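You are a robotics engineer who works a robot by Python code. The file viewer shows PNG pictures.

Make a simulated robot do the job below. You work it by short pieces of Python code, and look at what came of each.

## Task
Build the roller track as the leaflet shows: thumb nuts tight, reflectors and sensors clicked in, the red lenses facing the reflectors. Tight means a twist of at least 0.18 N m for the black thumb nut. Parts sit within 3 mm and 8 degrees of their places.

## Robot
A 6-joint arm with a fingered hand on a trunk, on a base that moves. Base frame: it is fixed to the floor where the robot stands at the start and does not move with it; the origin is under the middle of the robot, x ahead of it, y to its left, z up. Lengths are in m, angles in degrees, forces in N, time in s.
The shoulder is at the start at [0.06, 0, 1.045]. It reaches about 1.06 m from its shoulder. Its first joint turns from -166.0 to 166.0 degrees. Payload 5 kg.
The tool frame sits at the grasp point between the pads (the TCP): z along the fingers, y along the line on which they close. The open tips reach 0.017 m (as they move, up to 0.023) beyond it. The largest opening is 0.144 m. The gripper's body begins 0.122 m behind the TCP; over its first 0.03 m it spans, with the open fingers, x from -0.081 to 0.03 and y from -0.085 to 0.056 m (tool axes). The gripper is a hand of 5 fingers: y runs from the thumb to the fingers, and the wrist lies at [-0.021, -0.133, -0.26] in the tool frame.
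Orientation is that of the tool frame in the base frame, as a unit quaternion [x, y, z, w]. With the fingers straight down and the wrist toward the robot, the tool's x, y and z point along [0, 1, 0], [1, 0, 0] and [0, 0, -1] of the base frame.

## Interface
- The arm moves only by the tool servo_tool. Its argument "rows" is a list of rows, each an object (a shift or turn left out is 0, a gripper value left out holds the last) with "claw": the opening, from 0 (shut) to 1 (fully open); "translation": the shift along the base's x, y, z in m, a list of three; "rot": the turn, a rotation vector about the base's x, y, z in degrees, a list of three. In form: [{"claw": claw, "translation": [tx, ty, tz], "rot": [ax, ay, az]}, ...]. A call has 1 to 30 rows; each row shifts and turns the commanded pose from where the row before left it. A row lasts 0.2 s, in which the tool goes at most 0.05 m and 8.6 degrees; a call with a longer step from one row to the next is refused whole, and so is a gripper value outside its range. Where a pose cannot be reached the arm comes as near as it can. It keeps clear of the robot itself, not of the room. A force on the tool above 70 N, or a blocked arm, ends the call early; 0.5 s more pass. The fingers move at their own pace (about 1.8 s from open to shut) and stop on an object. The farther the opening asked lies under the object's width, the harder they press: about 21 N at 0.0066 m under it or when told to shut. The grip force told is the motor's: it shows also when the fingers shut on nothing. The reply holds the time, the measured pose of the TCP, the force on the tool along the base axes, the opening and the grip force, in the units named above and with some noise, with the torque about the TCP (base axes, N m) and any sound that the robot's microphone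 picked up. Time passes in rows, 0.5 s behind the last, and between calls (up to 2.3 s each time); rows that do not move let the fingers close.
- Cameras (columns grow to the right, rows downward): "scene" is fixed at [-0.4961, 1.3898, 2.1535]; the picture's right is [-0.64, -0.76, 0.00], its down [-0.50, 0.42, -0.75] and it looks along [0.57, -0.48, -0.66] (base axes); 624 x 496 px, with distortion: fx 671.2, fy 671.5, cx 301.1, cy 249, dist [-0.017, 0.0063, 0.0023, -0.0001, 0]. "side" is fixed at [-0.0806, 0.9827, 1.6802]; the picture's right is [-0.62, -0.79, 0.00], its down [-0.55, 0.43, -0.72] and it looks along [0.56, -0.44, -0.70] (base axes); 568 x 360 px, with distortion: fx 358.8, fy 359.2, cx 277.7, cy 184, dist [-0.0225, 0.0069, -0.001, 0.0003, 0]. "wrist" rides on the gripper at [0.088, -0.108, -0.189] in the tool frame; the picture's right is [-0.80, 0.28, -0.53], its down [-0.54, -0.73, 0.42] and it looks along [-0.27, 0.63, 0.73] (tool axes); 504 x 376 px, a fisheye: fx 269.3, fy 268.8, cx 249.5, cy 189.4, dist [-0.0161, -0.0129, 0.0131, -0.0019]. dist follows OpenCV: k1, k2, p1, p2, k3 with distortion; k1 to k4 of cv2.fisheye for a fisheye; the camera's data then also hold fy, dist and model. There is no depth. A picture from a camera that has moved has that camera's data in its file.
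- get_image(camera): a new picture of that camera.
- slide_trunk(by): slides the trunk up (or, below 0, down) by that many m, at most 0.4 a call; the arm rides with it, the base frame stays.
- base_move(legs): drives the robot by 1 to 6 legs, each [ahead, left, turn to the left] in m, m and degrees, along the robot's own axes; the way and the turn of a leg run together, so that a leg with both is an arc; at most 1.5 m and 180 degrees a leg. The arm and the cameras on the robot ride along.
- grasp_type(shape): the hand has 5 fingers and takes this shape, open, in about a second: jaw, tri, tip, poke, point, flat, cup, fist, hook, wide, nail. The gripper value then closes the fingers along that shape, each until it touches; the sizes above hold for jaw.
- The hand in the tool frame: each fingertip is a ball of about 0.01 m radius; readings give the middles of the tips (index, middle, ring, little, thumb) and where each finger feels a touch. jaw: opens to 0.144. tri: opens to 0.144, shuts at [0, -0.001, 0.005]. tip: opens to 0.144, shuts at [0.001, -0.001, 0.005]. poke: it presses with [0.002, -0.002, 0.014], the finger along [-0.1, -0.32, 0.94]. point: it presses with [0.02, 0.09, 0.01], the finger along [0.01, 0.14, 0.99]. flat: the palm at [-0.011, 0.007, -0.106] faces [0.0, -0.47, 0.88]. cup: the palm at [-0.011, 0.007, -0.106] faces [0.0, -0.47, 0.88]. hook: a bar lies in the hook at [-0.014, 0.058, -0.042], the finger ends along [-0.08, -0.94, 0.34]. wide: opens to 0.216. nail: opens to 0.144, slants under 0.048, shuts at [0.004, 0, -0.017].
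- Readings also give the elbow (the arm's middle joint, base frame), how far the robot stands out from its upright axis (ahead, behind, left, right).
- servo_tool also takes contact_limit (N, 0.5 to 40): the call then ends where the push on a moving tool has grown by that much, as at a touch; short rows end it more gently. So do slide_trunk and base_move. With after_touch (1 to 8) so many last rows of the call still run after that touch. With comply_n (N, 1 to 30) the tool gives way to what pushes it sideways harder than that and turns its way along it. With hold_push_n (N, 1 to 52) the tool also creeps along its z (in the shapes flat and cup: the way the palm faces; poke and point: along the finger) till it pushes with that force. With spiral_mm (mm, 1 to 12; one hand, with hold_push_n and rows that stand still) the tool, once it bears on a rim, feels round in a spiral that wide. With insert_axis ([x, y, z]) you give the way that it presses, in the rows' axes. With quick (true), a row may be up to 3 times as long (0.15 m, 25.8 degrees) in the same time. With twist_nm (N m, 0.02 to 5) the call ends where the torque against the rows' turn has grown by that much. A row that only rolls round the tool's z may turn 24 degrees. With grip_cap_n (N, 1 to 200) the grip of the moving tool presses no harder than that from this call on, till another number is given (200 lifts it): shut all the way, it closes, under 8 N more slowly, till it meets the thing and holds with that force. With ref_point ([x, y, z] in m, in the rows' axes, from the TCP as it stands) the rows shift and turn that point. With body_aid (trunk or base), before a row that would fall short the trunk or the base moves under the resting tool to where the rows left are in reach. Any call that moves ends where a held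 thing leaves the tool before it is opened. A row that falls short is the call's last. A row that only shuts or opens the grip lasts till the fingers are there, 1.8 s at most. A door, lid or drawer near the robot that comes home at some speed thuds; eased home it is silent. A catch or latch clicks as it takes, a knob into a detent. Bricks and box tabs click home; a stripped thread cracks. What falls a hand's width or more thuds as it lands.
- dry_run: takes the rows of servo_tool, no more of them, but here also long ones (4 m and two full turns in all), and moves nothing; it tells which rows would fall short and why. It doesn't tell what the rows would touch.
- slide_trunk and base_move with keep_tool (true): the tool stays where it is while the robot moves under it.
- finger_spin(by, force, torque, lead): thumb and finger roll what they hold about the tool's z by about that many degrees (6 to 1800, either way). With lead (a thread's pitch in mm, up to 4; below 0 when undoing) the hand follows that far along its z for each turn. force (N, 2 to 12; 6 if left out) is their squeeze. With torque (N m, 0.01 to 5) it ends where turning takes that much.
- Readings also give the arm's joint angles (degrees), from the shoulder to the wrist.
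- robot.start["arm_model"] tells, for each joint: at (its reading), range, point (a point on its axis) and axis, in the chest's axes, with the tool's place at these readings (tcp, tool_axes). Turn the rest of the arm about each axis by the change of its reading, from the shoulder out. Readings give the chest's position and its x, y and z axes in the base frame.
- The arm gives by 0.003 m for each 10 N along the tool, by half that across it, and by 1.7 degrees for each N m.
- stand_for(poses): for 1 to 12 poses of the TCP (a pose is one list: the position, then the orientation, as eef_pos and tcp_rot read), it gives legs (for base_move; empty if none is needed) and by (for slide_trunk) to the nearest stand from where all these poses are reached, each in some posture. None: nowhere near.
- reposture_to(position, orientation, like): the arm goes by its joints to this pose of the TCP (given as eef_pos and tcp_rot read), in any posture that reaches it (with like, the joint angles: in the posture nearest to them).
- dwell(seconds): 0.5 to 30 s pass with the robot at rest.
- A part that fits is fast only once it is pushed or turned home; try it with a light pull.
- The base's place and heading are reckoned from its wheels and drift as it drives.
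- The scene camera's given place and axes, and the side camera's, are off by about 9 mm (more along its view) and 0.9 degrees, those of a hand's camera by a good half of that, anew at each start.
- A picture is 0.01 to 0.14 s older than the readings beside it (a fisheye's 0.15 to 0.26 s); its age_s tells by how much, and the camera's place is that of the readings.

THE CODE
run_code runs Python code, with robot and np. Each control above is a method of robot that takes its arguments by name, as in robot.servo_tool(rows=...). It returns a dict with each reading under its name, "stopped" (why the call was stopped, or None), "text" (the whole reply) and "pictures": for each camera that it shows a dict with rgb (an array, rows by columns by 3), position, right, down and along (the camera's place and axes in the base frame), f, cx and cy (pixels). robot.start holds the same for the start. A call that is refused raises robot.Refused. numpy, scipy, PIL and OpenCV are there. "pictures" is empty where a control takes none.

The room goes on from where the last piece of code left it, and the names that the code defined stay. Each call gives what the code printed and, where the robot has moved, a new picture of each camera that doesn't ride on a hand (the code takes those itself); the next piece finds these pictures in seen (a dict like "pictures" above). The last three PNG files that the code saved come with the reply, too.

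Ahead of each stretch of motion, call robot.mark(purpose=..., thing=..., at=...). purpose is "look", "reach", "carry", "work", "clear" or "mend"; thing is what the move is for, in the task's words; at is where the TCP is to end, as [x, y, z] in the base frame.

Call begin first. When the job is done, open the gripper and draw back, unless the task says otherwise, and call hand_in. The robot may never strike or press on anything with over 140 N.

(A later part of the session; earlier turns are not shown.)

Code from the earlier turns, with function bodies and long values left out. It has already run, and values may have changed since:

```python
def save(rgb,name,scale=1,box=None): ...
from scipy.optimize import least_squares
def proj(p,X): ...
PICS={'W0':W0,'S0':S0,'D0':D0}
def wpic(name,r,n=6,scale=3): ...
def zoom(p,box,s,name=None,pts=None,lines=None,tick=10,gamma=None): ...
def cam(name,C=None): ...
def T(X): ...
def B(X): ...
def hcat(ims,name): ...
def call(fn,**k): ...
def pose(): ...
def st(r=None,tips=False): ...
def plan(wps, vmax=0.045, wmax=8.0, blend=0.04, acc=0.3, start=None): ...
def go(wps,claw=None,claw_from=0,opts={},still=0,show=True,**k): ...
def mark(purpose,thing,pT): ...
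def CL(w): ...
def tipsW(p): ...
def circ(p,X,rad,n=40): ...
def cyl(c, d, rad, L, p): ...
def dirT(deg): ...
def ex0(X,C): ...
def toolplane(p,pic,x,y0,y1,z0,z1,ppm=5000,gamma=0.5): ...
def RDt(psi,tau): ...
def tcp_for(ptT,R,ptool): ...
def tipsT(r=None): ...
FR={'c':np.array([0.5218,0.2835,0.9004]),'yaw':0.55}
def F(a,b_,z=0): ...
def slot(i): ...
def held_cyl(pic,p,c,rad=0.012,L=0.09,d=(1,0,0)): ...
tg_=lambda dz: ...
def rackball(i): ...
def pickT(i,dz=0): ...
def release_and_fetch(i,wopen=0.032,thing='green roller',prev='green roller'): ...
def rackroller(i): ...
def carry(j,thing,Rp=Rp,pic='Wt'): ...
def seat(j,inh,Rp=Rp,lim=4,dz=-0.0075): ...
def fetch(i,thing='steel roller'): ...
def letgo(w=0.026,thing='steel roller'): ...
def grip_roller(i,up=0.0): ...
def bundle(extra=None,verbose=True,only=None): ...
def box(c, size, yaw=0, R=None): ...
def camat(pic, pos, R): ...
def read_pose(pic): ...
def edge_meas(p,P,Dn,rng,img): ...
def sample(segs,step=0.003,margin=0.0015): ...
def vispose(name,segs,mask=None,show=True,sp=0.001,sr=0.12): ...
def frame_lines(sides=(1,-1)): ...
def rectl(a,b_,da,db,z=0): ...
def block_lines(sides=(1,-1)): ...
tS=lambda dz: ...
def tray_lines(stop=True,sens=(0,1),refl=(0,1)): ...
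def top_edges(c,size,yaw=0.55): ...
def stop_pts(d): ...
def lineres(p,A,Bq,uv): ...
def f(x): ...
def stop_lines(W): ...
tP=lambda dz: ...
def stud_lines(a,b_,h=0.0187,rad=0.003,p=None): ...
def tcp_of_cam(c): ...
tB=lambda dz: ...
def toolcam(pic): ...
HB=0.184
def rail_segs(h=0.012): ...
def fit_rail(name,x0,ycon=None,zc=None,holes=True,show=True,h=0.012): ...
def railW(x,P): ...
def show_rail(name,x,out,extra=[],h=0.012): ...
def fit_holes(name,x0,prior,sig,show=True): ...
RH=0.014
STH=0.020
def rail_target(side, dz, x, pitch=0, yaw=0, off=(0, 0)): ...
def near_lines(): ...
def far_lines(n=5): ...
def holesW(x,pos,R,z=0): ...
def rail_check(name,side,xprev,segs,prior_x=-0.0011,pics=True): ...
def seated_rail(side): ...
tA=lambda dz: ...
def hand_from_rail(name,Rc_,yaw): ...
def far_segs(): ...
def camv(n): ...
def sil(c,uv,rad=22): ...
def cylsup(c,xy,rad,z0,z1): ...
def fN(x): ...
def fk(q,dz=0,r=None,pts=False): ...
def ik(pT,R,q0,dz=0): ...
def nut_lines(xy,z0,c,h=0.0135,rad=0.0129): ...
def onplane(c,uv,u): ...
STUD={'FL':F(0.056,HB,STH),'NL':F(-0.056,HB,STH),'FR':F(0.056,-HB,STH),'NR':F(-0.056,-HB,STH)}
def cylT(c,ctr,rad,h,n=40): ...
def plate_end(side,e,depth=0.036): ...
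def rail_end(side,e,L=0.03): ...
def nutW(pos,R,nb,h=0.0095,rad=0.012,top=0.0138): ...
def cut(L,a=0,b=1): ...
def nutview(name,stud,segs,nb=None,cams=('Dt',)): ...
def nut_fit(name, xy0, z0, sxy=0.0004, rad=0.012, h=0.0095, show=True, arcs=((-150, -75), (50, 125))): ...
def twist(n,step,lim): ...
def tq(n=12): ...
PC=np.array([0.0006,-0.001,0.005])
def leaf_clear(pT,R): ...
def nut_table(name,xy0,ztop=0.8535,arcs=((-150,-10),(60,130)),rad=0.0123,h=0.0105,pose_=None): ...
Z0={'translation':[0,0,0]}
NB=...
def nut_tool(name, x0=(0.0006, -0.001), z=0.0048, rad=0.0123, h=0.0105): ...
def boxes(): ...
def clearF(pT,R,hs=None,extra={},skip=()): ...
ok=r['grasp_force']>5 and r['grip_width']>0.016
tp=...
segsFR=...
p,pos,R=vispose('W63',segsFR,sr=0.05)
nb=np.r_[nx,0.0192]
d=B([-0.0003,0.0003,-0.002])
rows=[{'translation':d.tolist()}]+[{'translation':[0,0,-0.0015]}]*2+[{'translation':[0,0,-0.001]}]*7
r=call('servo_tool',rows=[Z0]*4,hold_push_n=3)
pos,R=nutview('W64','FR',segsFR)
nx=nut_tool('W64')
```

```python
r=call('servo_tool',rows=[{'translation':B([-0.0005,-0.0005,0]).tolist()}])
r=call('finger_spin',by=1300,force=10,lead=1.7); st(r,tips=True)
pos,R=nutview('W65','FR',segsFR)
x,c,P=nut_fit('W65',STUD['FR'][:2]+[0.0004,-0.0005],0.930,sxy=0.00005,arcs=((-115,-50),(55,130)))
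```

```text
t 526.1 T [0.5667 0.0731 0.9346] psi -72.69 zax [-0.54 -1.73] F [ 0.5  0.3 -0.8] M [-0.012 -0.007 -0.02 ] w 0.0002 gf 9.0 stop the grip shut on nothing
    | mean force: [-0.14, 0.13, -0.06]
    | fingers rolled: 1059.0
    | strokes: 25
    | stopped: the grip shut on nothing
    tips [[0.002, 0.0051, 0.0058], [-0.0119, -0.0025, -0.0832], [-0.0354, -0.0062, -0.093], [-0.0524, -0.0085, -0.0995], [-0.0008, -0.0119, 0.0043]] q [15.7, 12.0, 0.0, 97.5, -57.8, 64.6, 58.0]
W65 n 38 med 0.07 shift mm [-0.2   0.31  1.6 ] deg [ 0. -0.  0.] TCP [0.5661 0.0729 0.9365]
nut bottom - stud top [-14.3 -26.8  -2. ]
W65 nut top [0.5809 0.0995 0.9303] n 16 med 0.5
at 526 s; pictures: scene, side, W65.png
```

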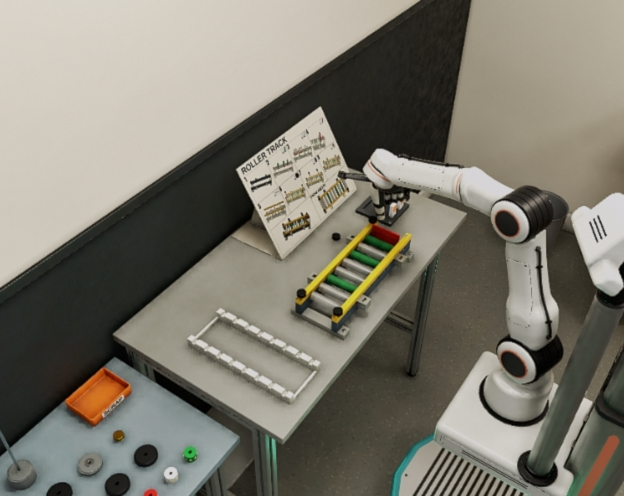

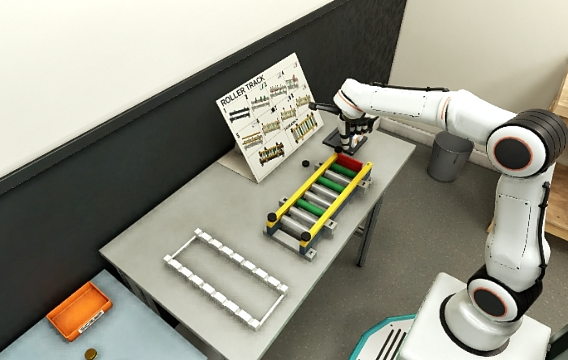

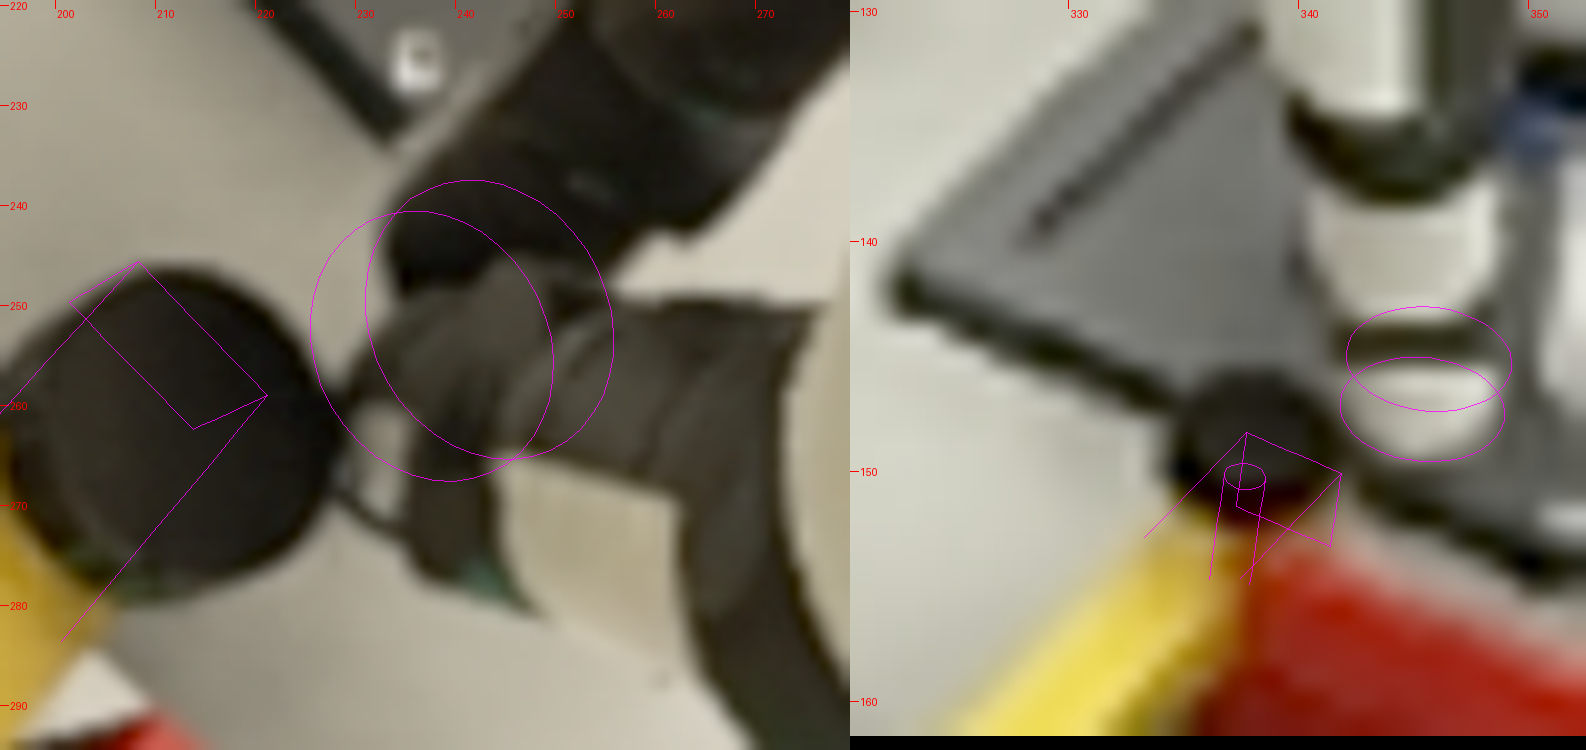

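```python
print(r['text'])
save(PICS['W65']['rgb'],'a.png',3)
stopL=box(F(0,-0.1625,0.008),[0.088,0.006,0.0415],FR['yaw'])
ims=[]
for n,s_ in (('St',10),('Dt',11)):
    c=cam(n); uv=proj(c,B([F(0,-0.2,0)]))[0].astype(int); w=40 if n=='St' else 36
    ims.append(zoom(c,(uv[0]-w,uv[1]-w,uv[0]+w,uv[1]+w),s_,lines=stopL+rail_end(1,-1)+rail_end(-1,-1),gamma=.8))
hcat(ims,'b.png')
```

```text
t: 526.1
eef_pos: [0.5285, 0.2173, 0.9346]
tcp_rot: [0.96, 0.278, -0.005, 0.015]
contact_force: [0.4, 0.4, -0.8]
mean force: [-0.14, 0.13, -0.06]
torque: [-0.01, -0.01, -0.02]
grip_width: 0.0002
grasp_force: 9.0
shape: tip
fingertips: [[0.002, 0.0051, 0.0058], [-0.0119, -0.0025, -0.0832], [-0.0354, -0.0062, -0.093], [-0.0524, -0.0085, -0.0995], [-0.0008, -0.0119, 0.0043]]
joint angles: [15.7, 12.0, 0.0, 97.5, -57.8, 64.6, 58.0]
elbow: [0.0383, 0.333, 1.2905]
trunk travel left (down, up): [-0.364, 0.226]
robot x, y, heading: [-0.1271, 0.3217, 14.7]
stands out: [0.677, 0.319, 0.319, 0.33]
chest position: [-0.1299, 0.3196, 0.9549]
chest axes: [[0.967, 0.2546, -0.001], [-0.2546, 0.967, 0.0001], [0.001, 0.0002, 1.0]]
fingers rolled: 1059.0
strokes: 25
stopped: the grip shut on nothing
at 526 s; pictures: a.png, b.png
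```

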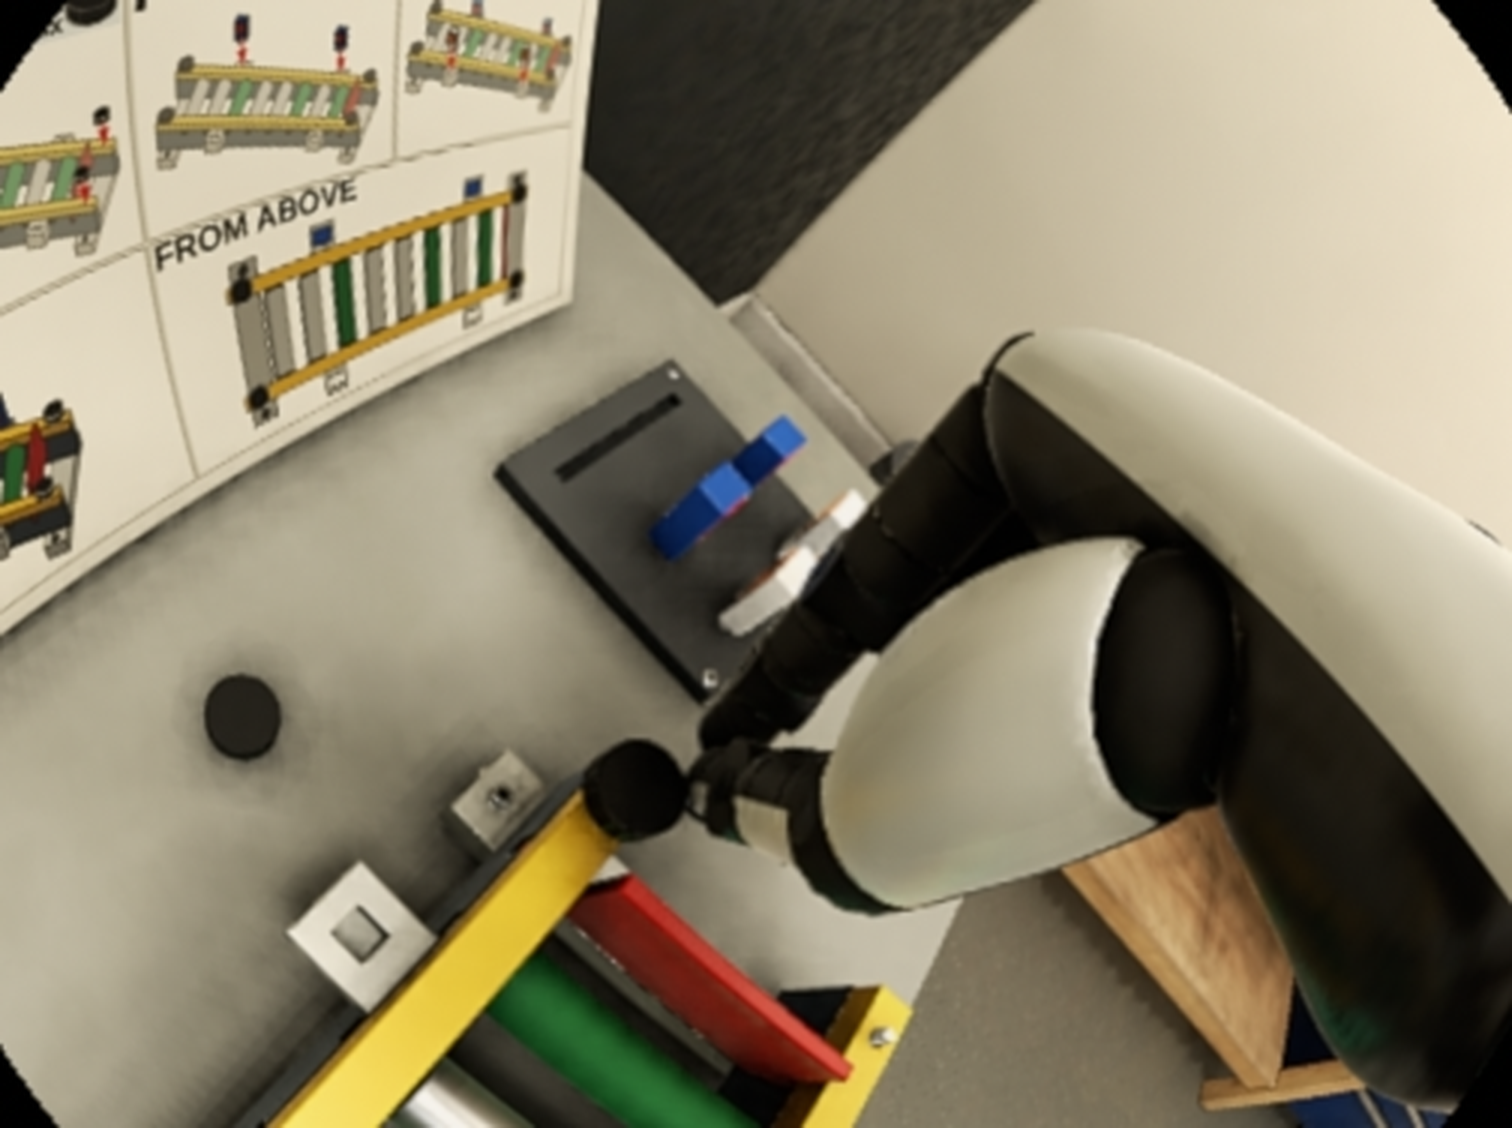

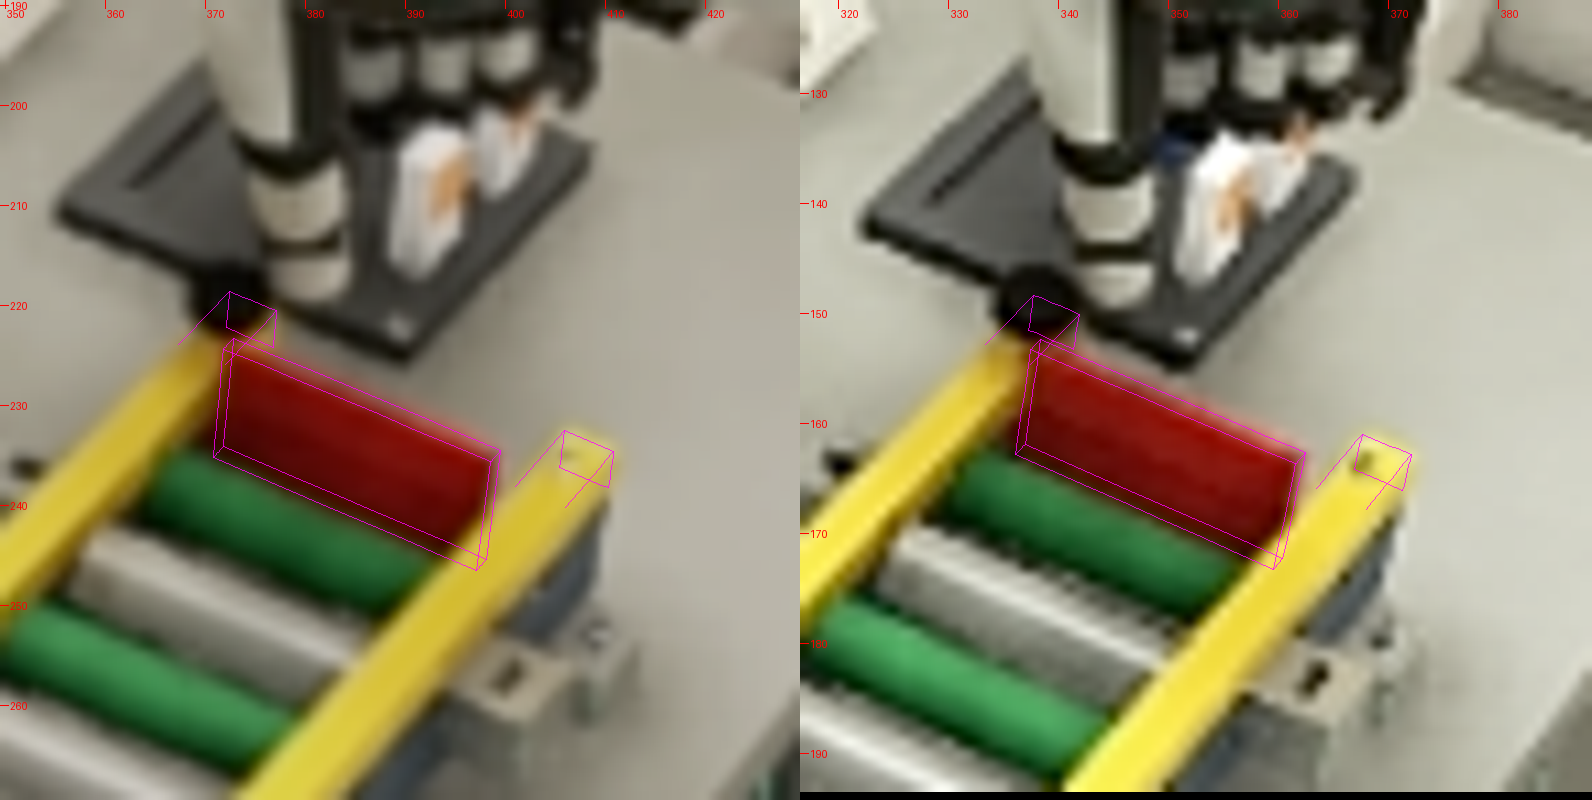

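```python
p0=T(pose()[0]); Rn=RDt(38,0.5); ctr=np.array([0.5808,0.0994,0.924]); tgt=tcp_for(ctr,Rn,PC)
mark('mend','thumb nut 3',tgt)
wps=[(p0+[-0.002,-0.004,0.03],RDt(-60,0.5)),((tgt[0],tgt[1]-0.003,0.968),RDt(25,0.5)),((tgt[0],tgt[1],0.953),Rn)]
pl,_,_=plan(wps,vmax=0.02,blend=0.012); print([clearF(T(pp),RR)[0] for pp,RR,s_ in pl],len(pl))
r=go(wps,claw=CL(0.036),claw_from=0.9,vmax=0.02,blend=0.012,acc=0.35); st(r,tips=True)
q=wpic('W66',r)
p,pos,R=vispose('W66',segsFR,sr=0.05)
segs65=[rectl(0.078,-0.11,0.014,0.014)[[0,1]],rectl(0.078,-0.11,0.014,0.014)[[1,2]],rectl(0.078,-0.11,0.014,0.014)[[2,3]],B([F(0.064,-0.13,RH),F(0.064,-0.17,RH)]),B([F(0.048,-0.12,RH),F(0.048,-0.155,RH)]),B([F(-0.064,-0.2,RH),F(-0.048,-0.2,RH)]),B([F(-0.048,-0.2,0),F(-0.048,-0.2,-0.036)])]
p65,pos65,R65=vispose('W65',segs65,sr=0.05)
ims=[]
for c in (p65,p):
    uv=proj(c,[B(ctr)])[0].astype(int)
    ims.append(zoom(c,(uv[0]-35,uv[1]-35,uv[0]+35,uv[1]+35),11,lines=nut_lines(ctr,0.9285-0.0105,c,h=0.0105,rad=0.0123)+rail_end(1,-1),gamma=.6))
hcat(ims,'b.png')
```

```text
[0.005, 0.0127, 0.0219, 0.0236, 0.0251, 0.0263, 0.0273, 0.0283, 0.0293, 0.0305, 0.0317, 0.0329, 0.0339, 0.0347, 0.0317, 0.027, 0.0244] 17
t 529.7 T [0.5808 0.0981 0.9549] psi 38.28 zax [0.51 0.35] F [ 0.1 -0.1  0.2] M [-0.012 -0.007  0.03 ] w 0.0349 gf 0.1 stop None
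    | joints allow a turn about the tool's z of: [190.0, -50.0]
t 529.7 T [0.5808 0.0981 0.9549] psi 38.28 zax [0.51 0.35] F [ 0.1 -0.1  0.2] M [-0.012 -0.007  0.03 ] w 0.0349 gf 0.1 stop None
    | joints allow a turn about the tool's z of: [190.0, -50.0]
    tips [[0.0, 0.0286, 0.0059], [-0.012, -0.0048, -0.0667], [-0.0346, -0.0094, -0.0794], [-0.0511, -0.012, -0.0881], [0.001, -0.0285, 0.0052]] q [36.0, 22.9, 0.0, 79.8, 14.5, 83.6, -109.8]
W66 n 113 med 0.14 shift mm [ 1.49 -0.55  1.18] deg [-0.02  0.    0.18] TCP [0.5825 0.0977 0.9552]
W65 n 66 med 0.19 shift mm [ 1.74  0.03 -0.13] deg [-0.    0.01  0.03] TCP [0.568  0.0726 0.9348]
at 530 s; pictures: scene, side, W66.png, b.png
```

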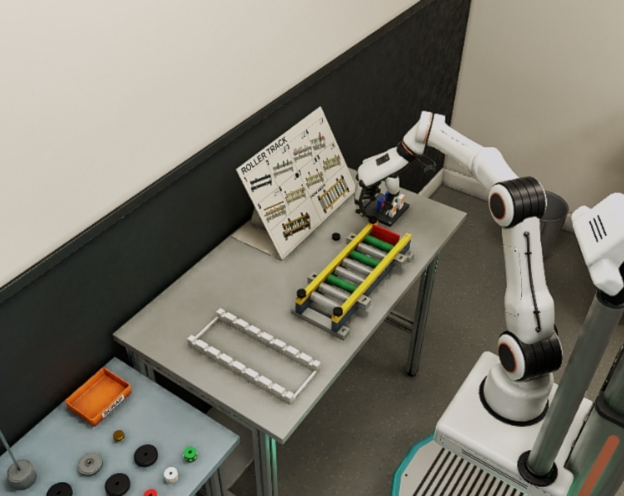

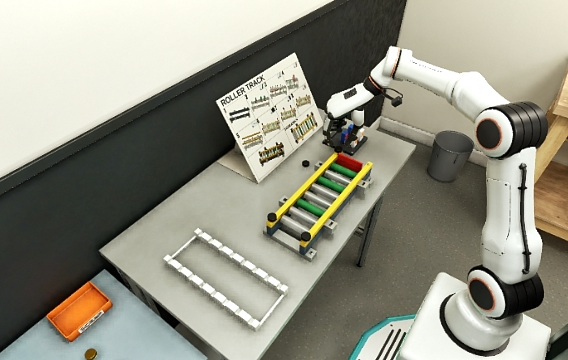

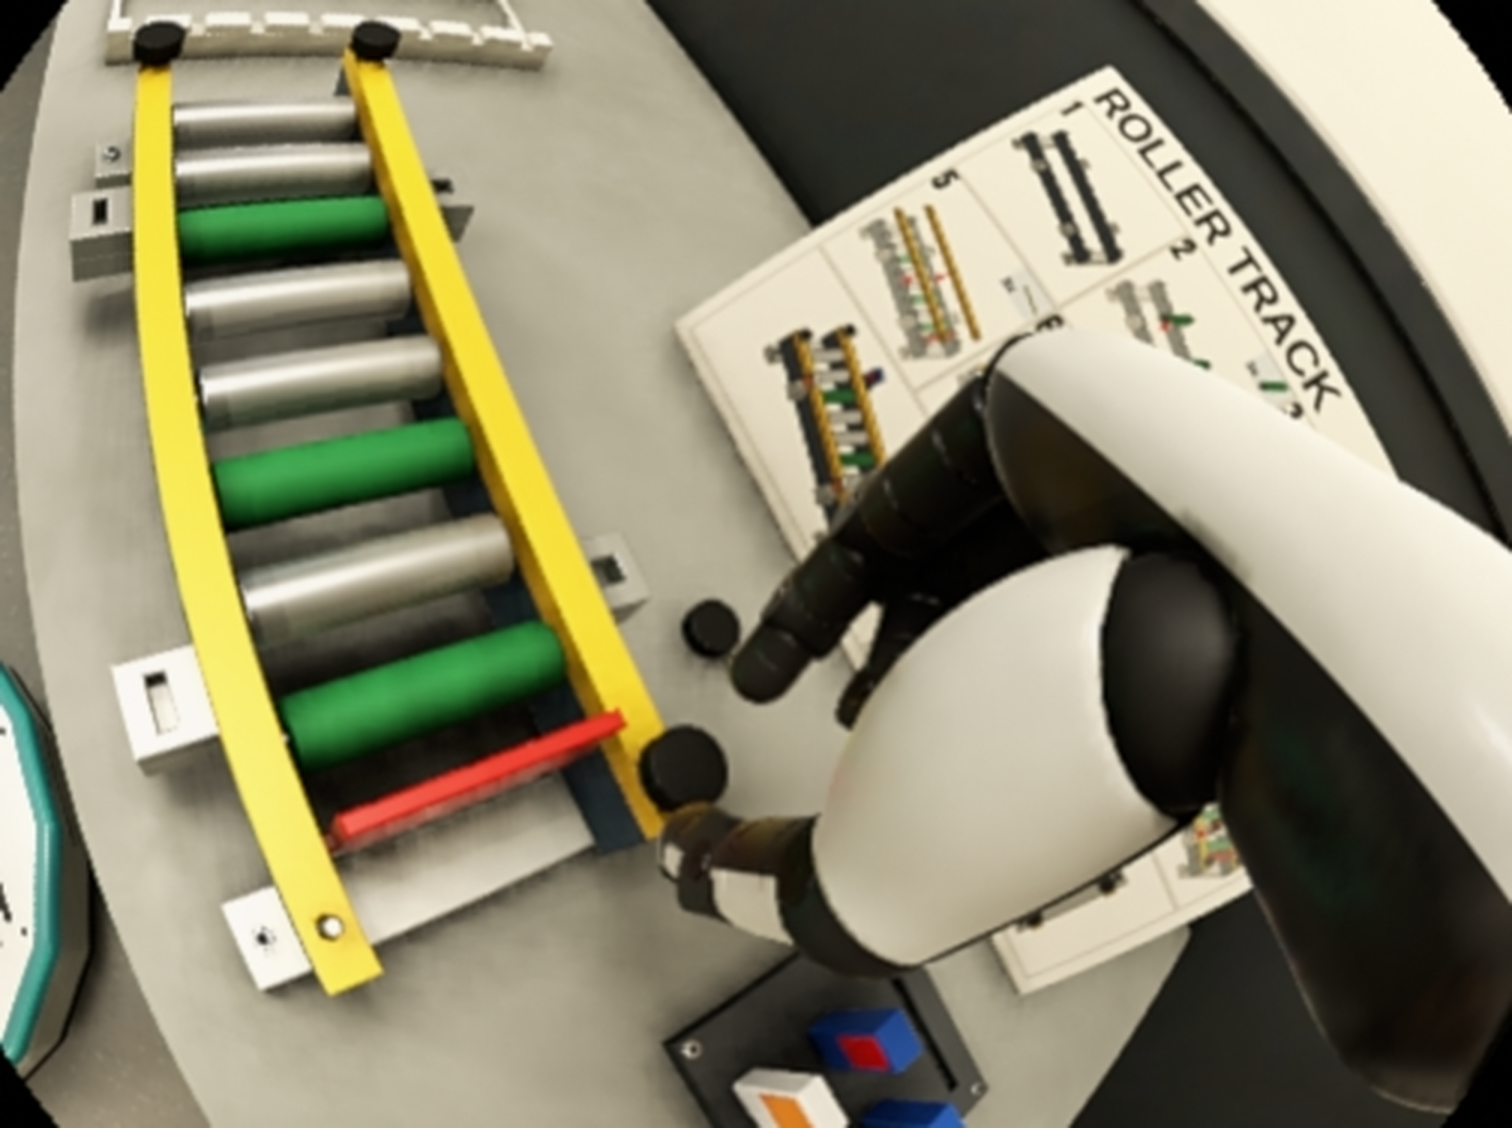

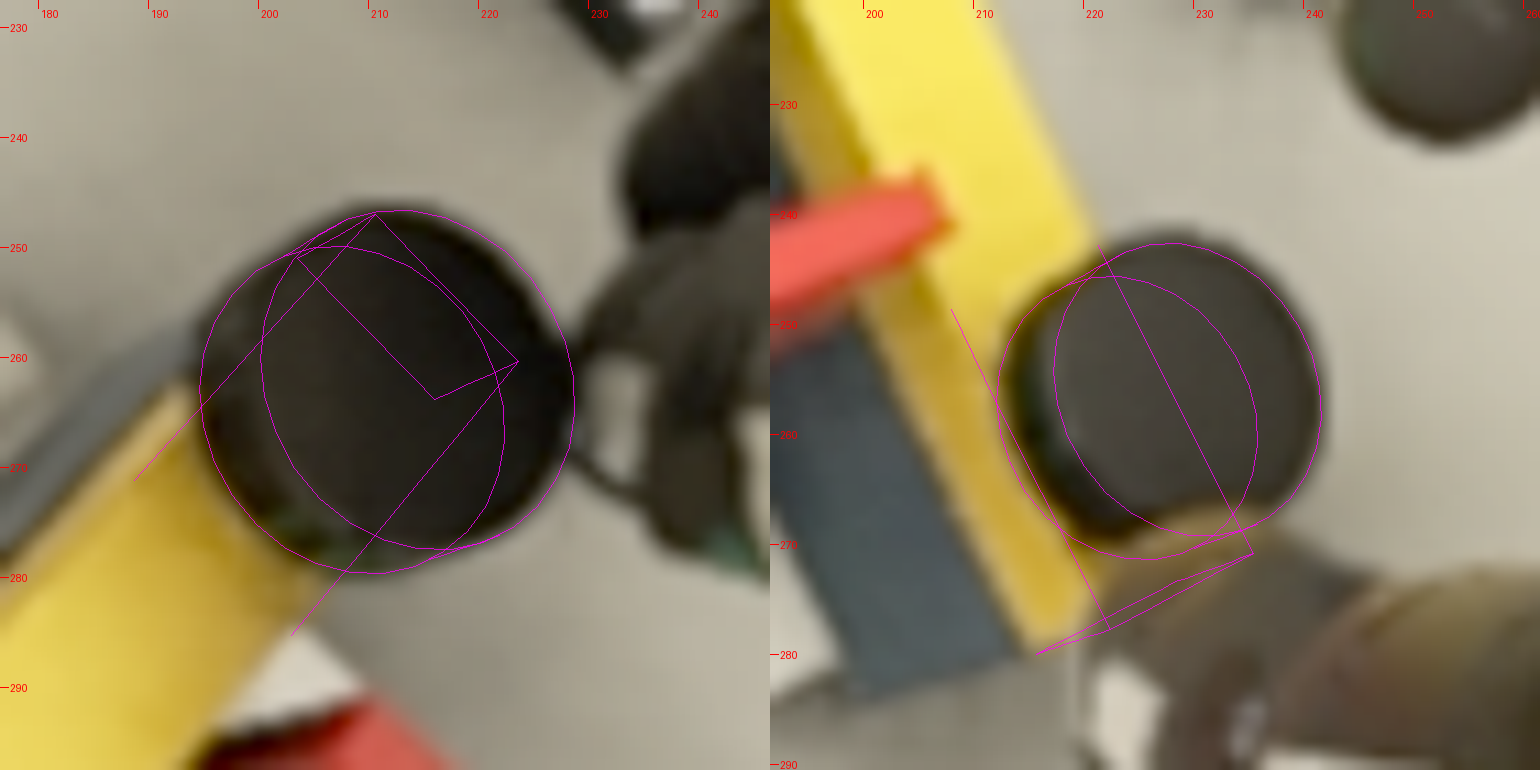

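```python
ctr=np.array([0.5812,0.0997,0.9238]); tgt=tcp_for(ctr,Rn,PC)
mark('work','thumb nut 3',tgt)
r=go([(tgt,Rn)],start=(pos,R),vmax=0.005,acc=1,opts=dict(contact_limit=3))
if not r['stopped']:
    r=call('servo_tool',rows=[{'claw':0.0},Z0,Z0],grip_cap_n=21); st(r,tips=True)
    r=twist(19,2.0,0.26)
```

```text
t 531.3 T [0.5821 0.1006 0.9284] psi 37.80 zax [0.16 0.45] F [-0.5 -0.6  0. ] M [ 0.007 -0.012  0.03 ] w 0.0349 gf 0.1 stop None
    | joints allow a turn about the tool's z of: [190.0, -50.0]
t 533.2 T [0.5831 0.1009 0.927 ] psi 37.80 zax [0.25 0.38] F [-2.2 -1.6 -0.1] M [ 0.003  0.01  -0.01 ] w 0.0198 gf 21.0 stop None
    | mean force: [-0.13, -0.52, 0.18]
    | touch: [[0.0008, 0.0104, 0.0052], -, -, -, [0.0015, -0.0152, 0.0045]]
    | joints allow a turn about the tool's z of: [190.0, -50.0]
    tips [[0.0017, 0.0167, 0.0051], [-0.0118, -0.004, -0.0814], [-0.0346, -0.0092, -0.0912], [-0.0522, -0.0076, -0.0985], [0.0, -0.023, 0.0033]] q [35.7, 23.5, 0.0, 82.7, 16.6, 79.8, -109.9]
t 537.3 T [0.5805 0.0991 0.9286] psi -0.05 zax [1.1  0.26] F [-0.2 -4.5 -0.3] M [-0.037 -0.021  0.01 ] w 0.0198 gf 21.3 stop None
    | touch: [[0.0013, 0.0112, 0.0058], -, -, -, [0.0019, -0.014, 0.004]]
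    | joints allow a turn about the tool's z of: [160.0, -90.0]
    tips [[0.002, 0.0169, 0.0065], [-0.0118, -0.004, -0.0834], [-0.0345, -0.0062, -0.0929], [-0.0516, -0.0079, -0.1], [0.0012, -0.0229, 0.0038]] q [31.6, 10.8, 0.0, 100.0, 18.6, 46.4, -62.7]
at 537 s; pictures: scene, side
```

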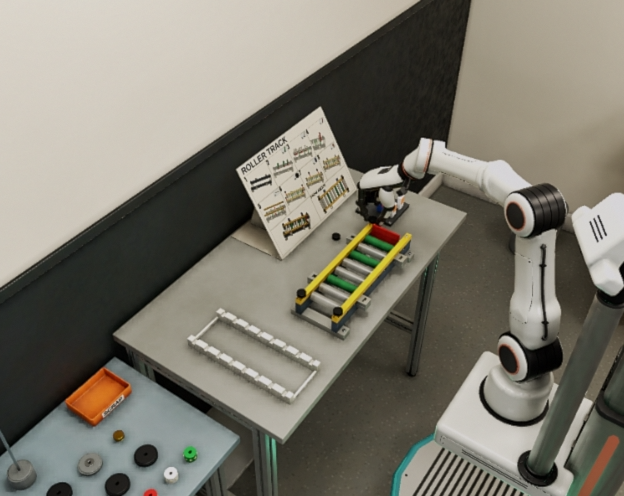

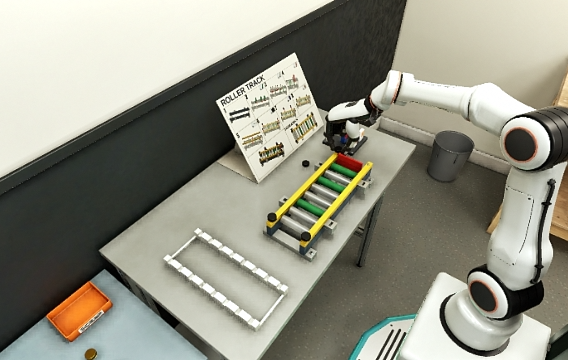

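```python
r=call('servo_tool',rows=[{'claw':CL(0.030)}])
pos,R=pose(); Rn=RDt(24,0.5); tgt=tcp_for([0.5810,0.0992,0.9245],Rn,PC)
r=go([(tgt,Rn)],wmax=7,acc=0.6,still=1)
r=call('finger_spin',by=480,force=8); st(r,tips=True)
pos,R=nutview('W67','FR',segsFR)
```

```text
t 540.5 T [0.5825 0.0999 0.9281] psi 23.92 zax [ 0.27 -0.39] F [-0.4  0.6  0. ] M [ 0.017 -0.015  0.02 ] w 0.0292 gf 0.1 stop None
    | joints allow a turn about the tool's z of: [180.0, -60.0]
t 547.8 T [0.5822 0.1004 0.9285] psi 23.82 zax [ 0.19 -0.31] F [-0.2 -0.4 -1.1] M [0.003 0.01  0.   ] w 0.03 gf 0.0 stop it turns too hard, or the strokes slip, at about 0.21 N m
    | mean force: [-0.32, -0.53, 0.27]
    | fingers rolled: 77.0
    | strokes: 2
    | stopped: it turns too hard, or the strokes slip, at about 0.21 N m
    tips [[0.0008, 0.0231, 0.0066], [-0.0113, -0.0039, -0.0723], [-0.0367, -0.01, -0.0828], [-0.0522, -0.0103, -0.0915], [0.0004, -0.027, 0.0037]] q [34.6, 18.0, 0.0, 89.9, 19.6, 66.6, -93.9]
W67 n 95 med 0.15 shift mm [ 1.03 -0.26  0.7 ] deg [-0.02  0.    0.01] TCP [0.5828 0.1002 0.9299]
nut bottom - stud top [ 1.4  0.3 -8.6]
at 548 s; pictures: scene, side, W67.png
```

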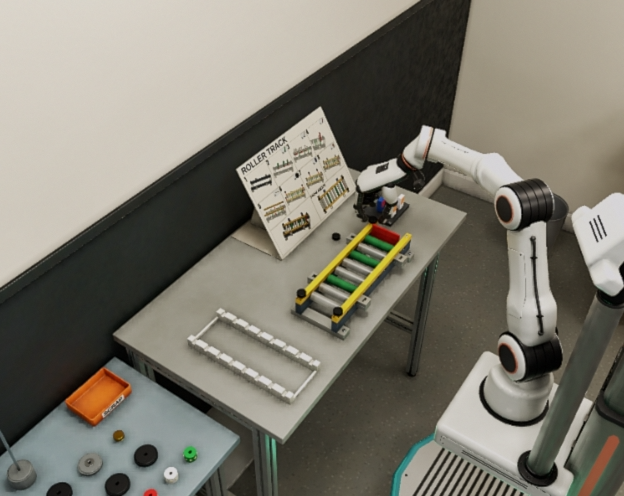

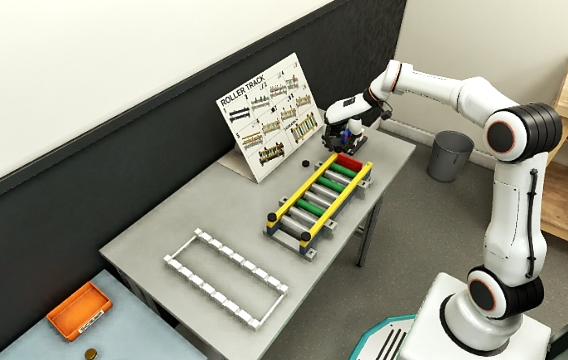

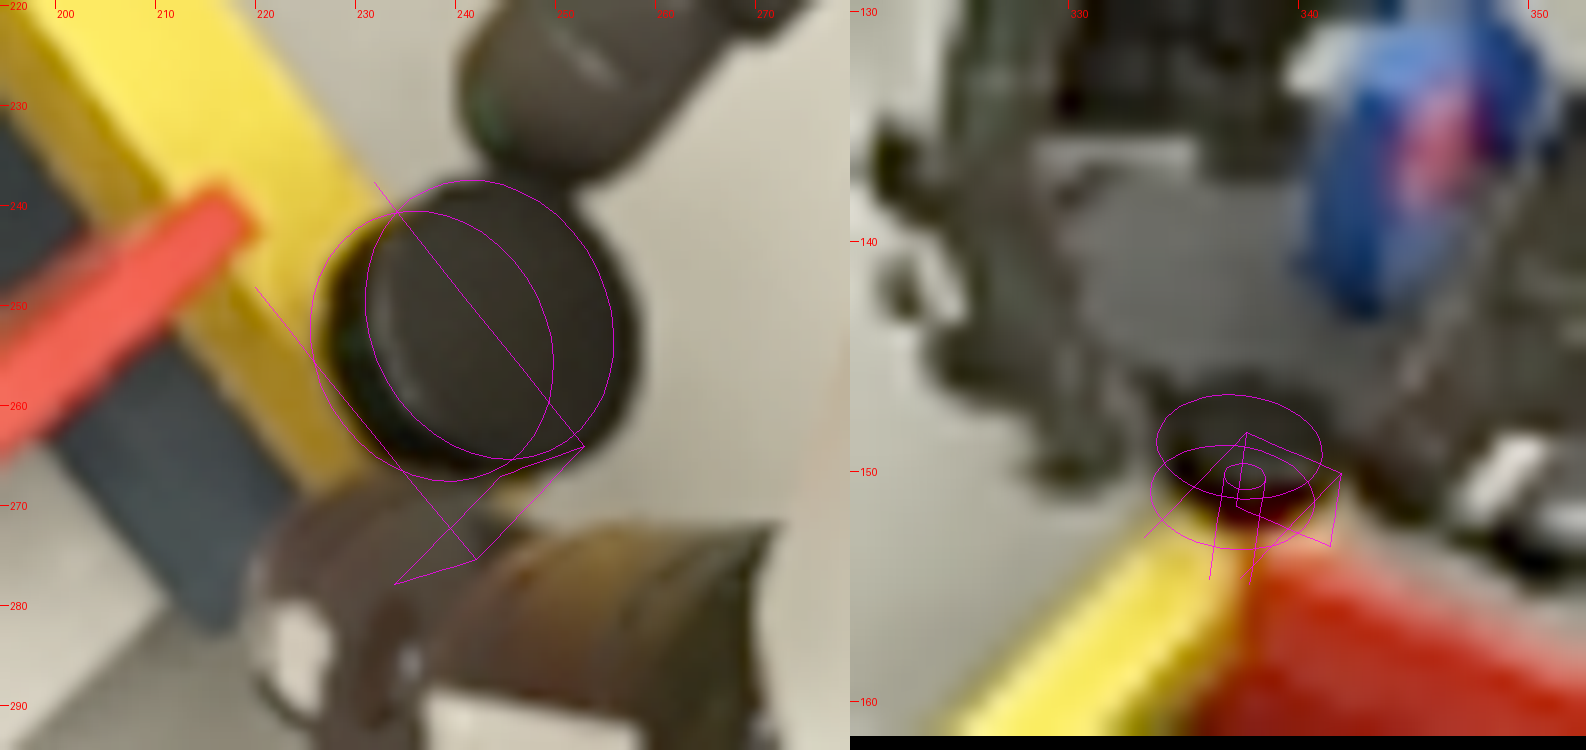

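```python
pos,R=pose(); Rn=RDt(38,0.5)
ctr=T(pos+R.apply(PC))+[-0.0002,-0.0008,0]
r=go([(tcp_for(ctr,Rn,PC),Rn)],wmax=7,acc=0.6,show=False)
r=call('servo_tool',rows=[{'claw':0.0},Z0,Z0],grip_cap_n=21); st(r,tips=True)
r=twist(20,2.0,0.26)
```

```text
t 550.5 T [0.5817 0.099  0.9304] psi 37.91 zax [-0.07  0.73] F [-1.6 -0.7  0.2] M [-0.014  0.024  0.03 ] w 0.0195 gf 21.3 stop None
    | mean force: [0.11, -0.21, 0.14]
    | touch: [[0.0004, 0.0108, 0.0058], -, -, -, [0.0006, -0.0137, 0.0038]]
    | joints allow a turn about the tool's z of: [190.0, -50.0]
    tips [[0.001, 0.0176, 0.0047], [-0.0121, -0.0047, -0.0799], [-0.0346, -0.0079, -0.0905], [-0.0515, -0.0091, -0.0979], [-0.0001, -0.0217, 0.0036]] q [35.8, 23.8, 0.0, 81.9, 16.1, 80.6, -109.9]
t 554.8 T [0.5819 0.0972 0.9289] psi -1.77 zax [0.62 0.32] F [-1.4 -1.5 -0.4] M [ 0.036 -0.02   0.02 ] w 0.0186 gf 21.0 stop None
    | touch: [[0.0003, 0.0105, 0.0052], -, -, -, [0.0001, -0.0134, 0.0038]]
    | joints allow a turn about the tool's z of: [150.0, -90.0]
    tips [[0.0006, 0.0179, 0.0061], [-0.0116, -0.0027, -0.0839], [-0.0361, -0.0058, -0.0923], [-0.0522, -0.0075, -0.0997], [-0.0013, -0.0224, 0.004]] q [31.3, 10.6, 0.0, 100.0, 17.1, 45.8, -59.3]
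at 555 s; pictures: scene, side
```

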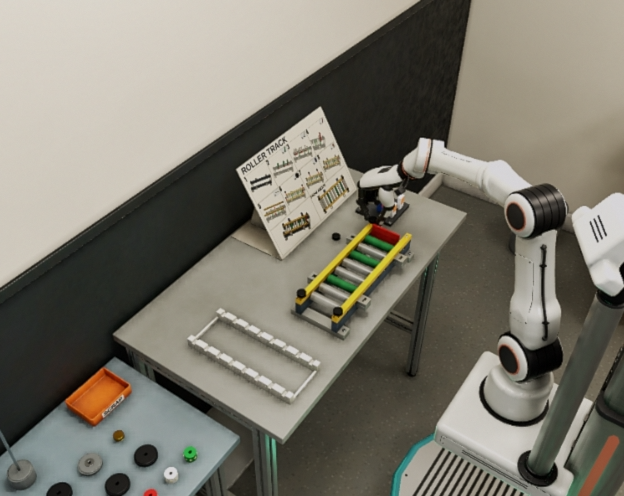

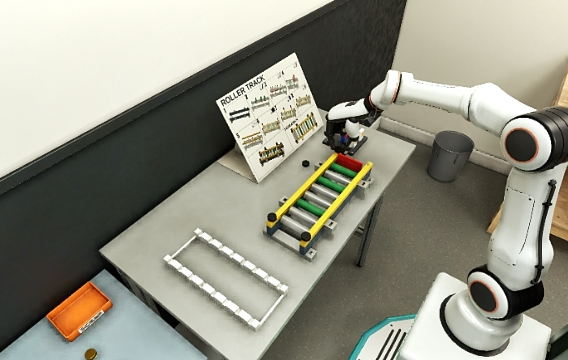

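```python
def stroke(ctr,psi0,psi1,lim=0.26,step=3.0,opn=0.031):
    r=call('servo_tool',rows=[{'claw':CL(opn)}])
    Rn=RDt(psi0,0.5)
    r=go([(tcp_for(ctr,Rn,PC),Rn)],wmax=8,acc=0.6,show=False)
    r=call('servo_tool',rows=[{'claw':0.0},Z0],grip_cap_n=21); st(r)
    pos,R=pose()
    r=call('servo_tool',rows=[{'rot':[0,0,-step]}]*int(round((psi0-psi1)/step)),twist_nm=lim,ref_point=R.apply(PC).tolist()); st(r,tips=True)
    return r
ctrFR=np.array([0.5815,0.0990,0.9248])
for i in range(3):
    r=stroke(ctrFR,44,-4)
    if r['stopped'] or r['torque'][2]>0.09: break
```

```text
t 559.8 T [0.5836 0.0992 0.9295] psi 44.26 zax [0.57 0.06] F [-0.  -2.  -0.1] M [-0.044 -0.009  0.   ] w 0.019 gf 20.4 stop None
    | mean force: [0.49, -1.17, -0.15]
    | touch: [[0.0028, 0.0098, 0.0043], -, -, -, [0.001, -0.0153, 0.0043]]
    | joints allow a turn about the tool's z of: [200.0, -40.0]
t 563.5 T [0.5821 0.0976 0.9304] psi -3.72 zax [0.41 0.01] F [-3.8 -5.  -0.1] M [-0.012  0.034  0.06 ] w 0.0183 gf 20.6 stop None
    | touch: [[0.0019, 0.0104, 0.0056], -, -, -, [-0.0002, -0.0147, 0.0037]]
    | joints allow a turn about the tool's z of: [150.0, -90.0]
    tips [[0.0015, 0.0161, 0.0059], [-0.0122, -0.0027, -0.0828], [-0.0356, -0.0063, -0.0926], [-0.0526, -0.0085, -0.0999], [-0.0006, -0.0224, 0.0039]] q [30.6, 10.1, 0.0, 100.3, 15.0, 44.5, -55.2]
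t 569.3 T [0.5834 0.101  0.9306] psi 43.68 zax [0.53 0.22] F [ 0.4  0.9 -0.2] M [ 0.026 -0.059  0.   ] w 0.0209 gf 20.8 stop None
    | mean force: [0.17, 0.46, 0.16]
    | touch: [[0.0011, 0.0081, 0.0047], -, -, -, [-0.0004, -0.0172, 0.0045]]
    | joints allow a turn about the tool's z of: [200.0, -40.0]
t 573.1 T [0.5826 0.099  0.9302] psi -4.29 zax [ 0.74 -0.46] F [ 1.2 -3.6 -1. ] M [ 0.004 -0.022  0.04 ] w 0.0195 gf 20.8 stop None
    | touch: [[0.0013, 0.0082, 0.0049], -, -, -, [0.0005, -0.017, 0.0047]]
    | joints allow a turn about the tool's z of: [150.0, -90.0]
    tips [[0.0018, 0.0153, 0.0059], [-0.0125, -0.0032, -0.0833], [-0.0361, -0.0062, -0.0931], [-0.0515, -0.0084, -0.1], [0.0006, -0.0251, 0.0044]] q [30.2, 9.9, 0.0, 100.6, 14.4, 43.6, -53.6]
t 577.9 T [0.5828 0.0973 0.9302] psi 44.15 zax [0.45 0.53] F [ 2.2 -1.4  0.2] M [ 0.021 -0.037 -0.03 ] w 0.0196 gf 21.0 stop None
    | mean force: [1.27, 0.09, 0.23]
    | touch: [[0.0033, 0.0119, 0.0061], -, -, -, [0.0017, -0.0136, 0.0038]]
    | joints allow a turn about the tool's z of: [200.0, -40.0]
t 581.5 T [0.5804 0.0952 0.9294] psi -3.81 zax [0.44 0.17] F [-0.9 -3.7  0. ] M [-0.008 -0.029  0.02 ] w 0.0187 gf 21.0 stop None
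    | touch: [[0.0022, 0.0105, 0.0069], -, -, -, [0.0016, -0.0146, 0.0035]]
    | joints allow a turn about the tool's z of: [150.0, -90.0]
    tips [[0.001, 0.018, 0.0059], [-0.0116, -0.0039, -0.0831], [-0.0358, -0.0054, -0.0932], [-0.0523, -0.0081, -0.1001], [0.0003, -0.0215, 0.0046]] q [31.0, 10.2, 0.0, 100.3, 15.5, 44.7, -55.8]
at 581 s; pictures: scene, side
```

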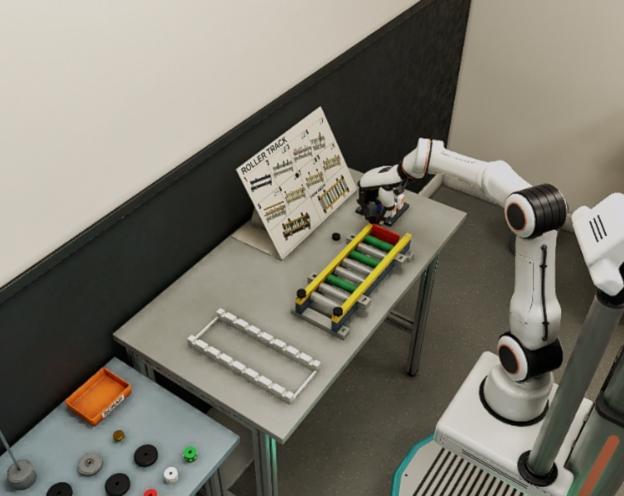

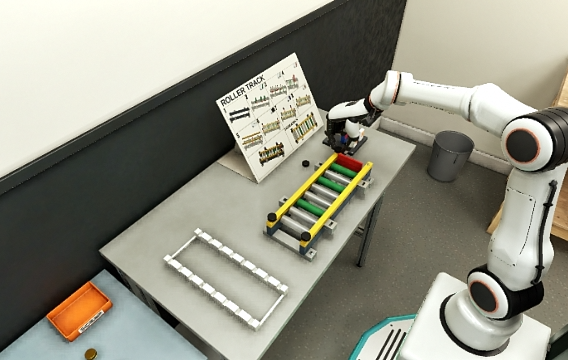

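```python
q=wpic('W68',r)
def nut_multi(views,x0,rad=0.0123,h=0.0105):
    x=np.array(x0,float); dat=[]
    def pts(x,R,arcs):
        ex,ey=T(R.apply([1,0,0])),T(R.apply([0,1,0])); ex[2]=ey[2]=0; P=[];D=[]
        for (a0,a1),dz in zip(arcs,(0,-h)):
            a=np.radians(np.linspace(a0,a1,max(4,int(abs(a1-a0)/6))))[:,None]
            P.append(x+[0,0,dz]+rad*(np.sin(a)*ex+np.cos(a)*ey)); D.append(np.cos(a)*ex-np.sin(a)*ey)
        return B(np.concatenate(P)),B(np.concatenate(D))
    for rng in (3,2,1.5):
        dat=[]
        for n,arcs in views:
            c=camv(n); R=PICS[n]['vis'][1]; P,D=pts(x,R,arcs); dat.append((c,R,arcs)+edge_meas(c,P,D,rng,PICS[n]['rgb'].astype(float)))
        f=lambda x: np.concatenate([((proj(c,pts(x,R,arcs)[0])-m)*nn).sum(1)[ok]/0.6 for c,R,arcs,m,nn,ok in dat])
        res=least_squares(f,x,x_scale=1e-3,loss='cauchy'); x=res.x
    print('nut top',np.round(x,4),'med',round(float(np.median(np.abs(res.fun)))*.6,2)); return x
x=nut_multi([('W65',((-50,20),(60,200))),('W66',((-130,10),(50,150)))],[0.581,0.0997,0.9285])
zoom(q,(130,150,320,330),7,'W68.png',gamma=.6)
```

```text
nut top [0.5815 0.1001 0.9289] med 0.27
at 581 s; pictures: W68.png
```

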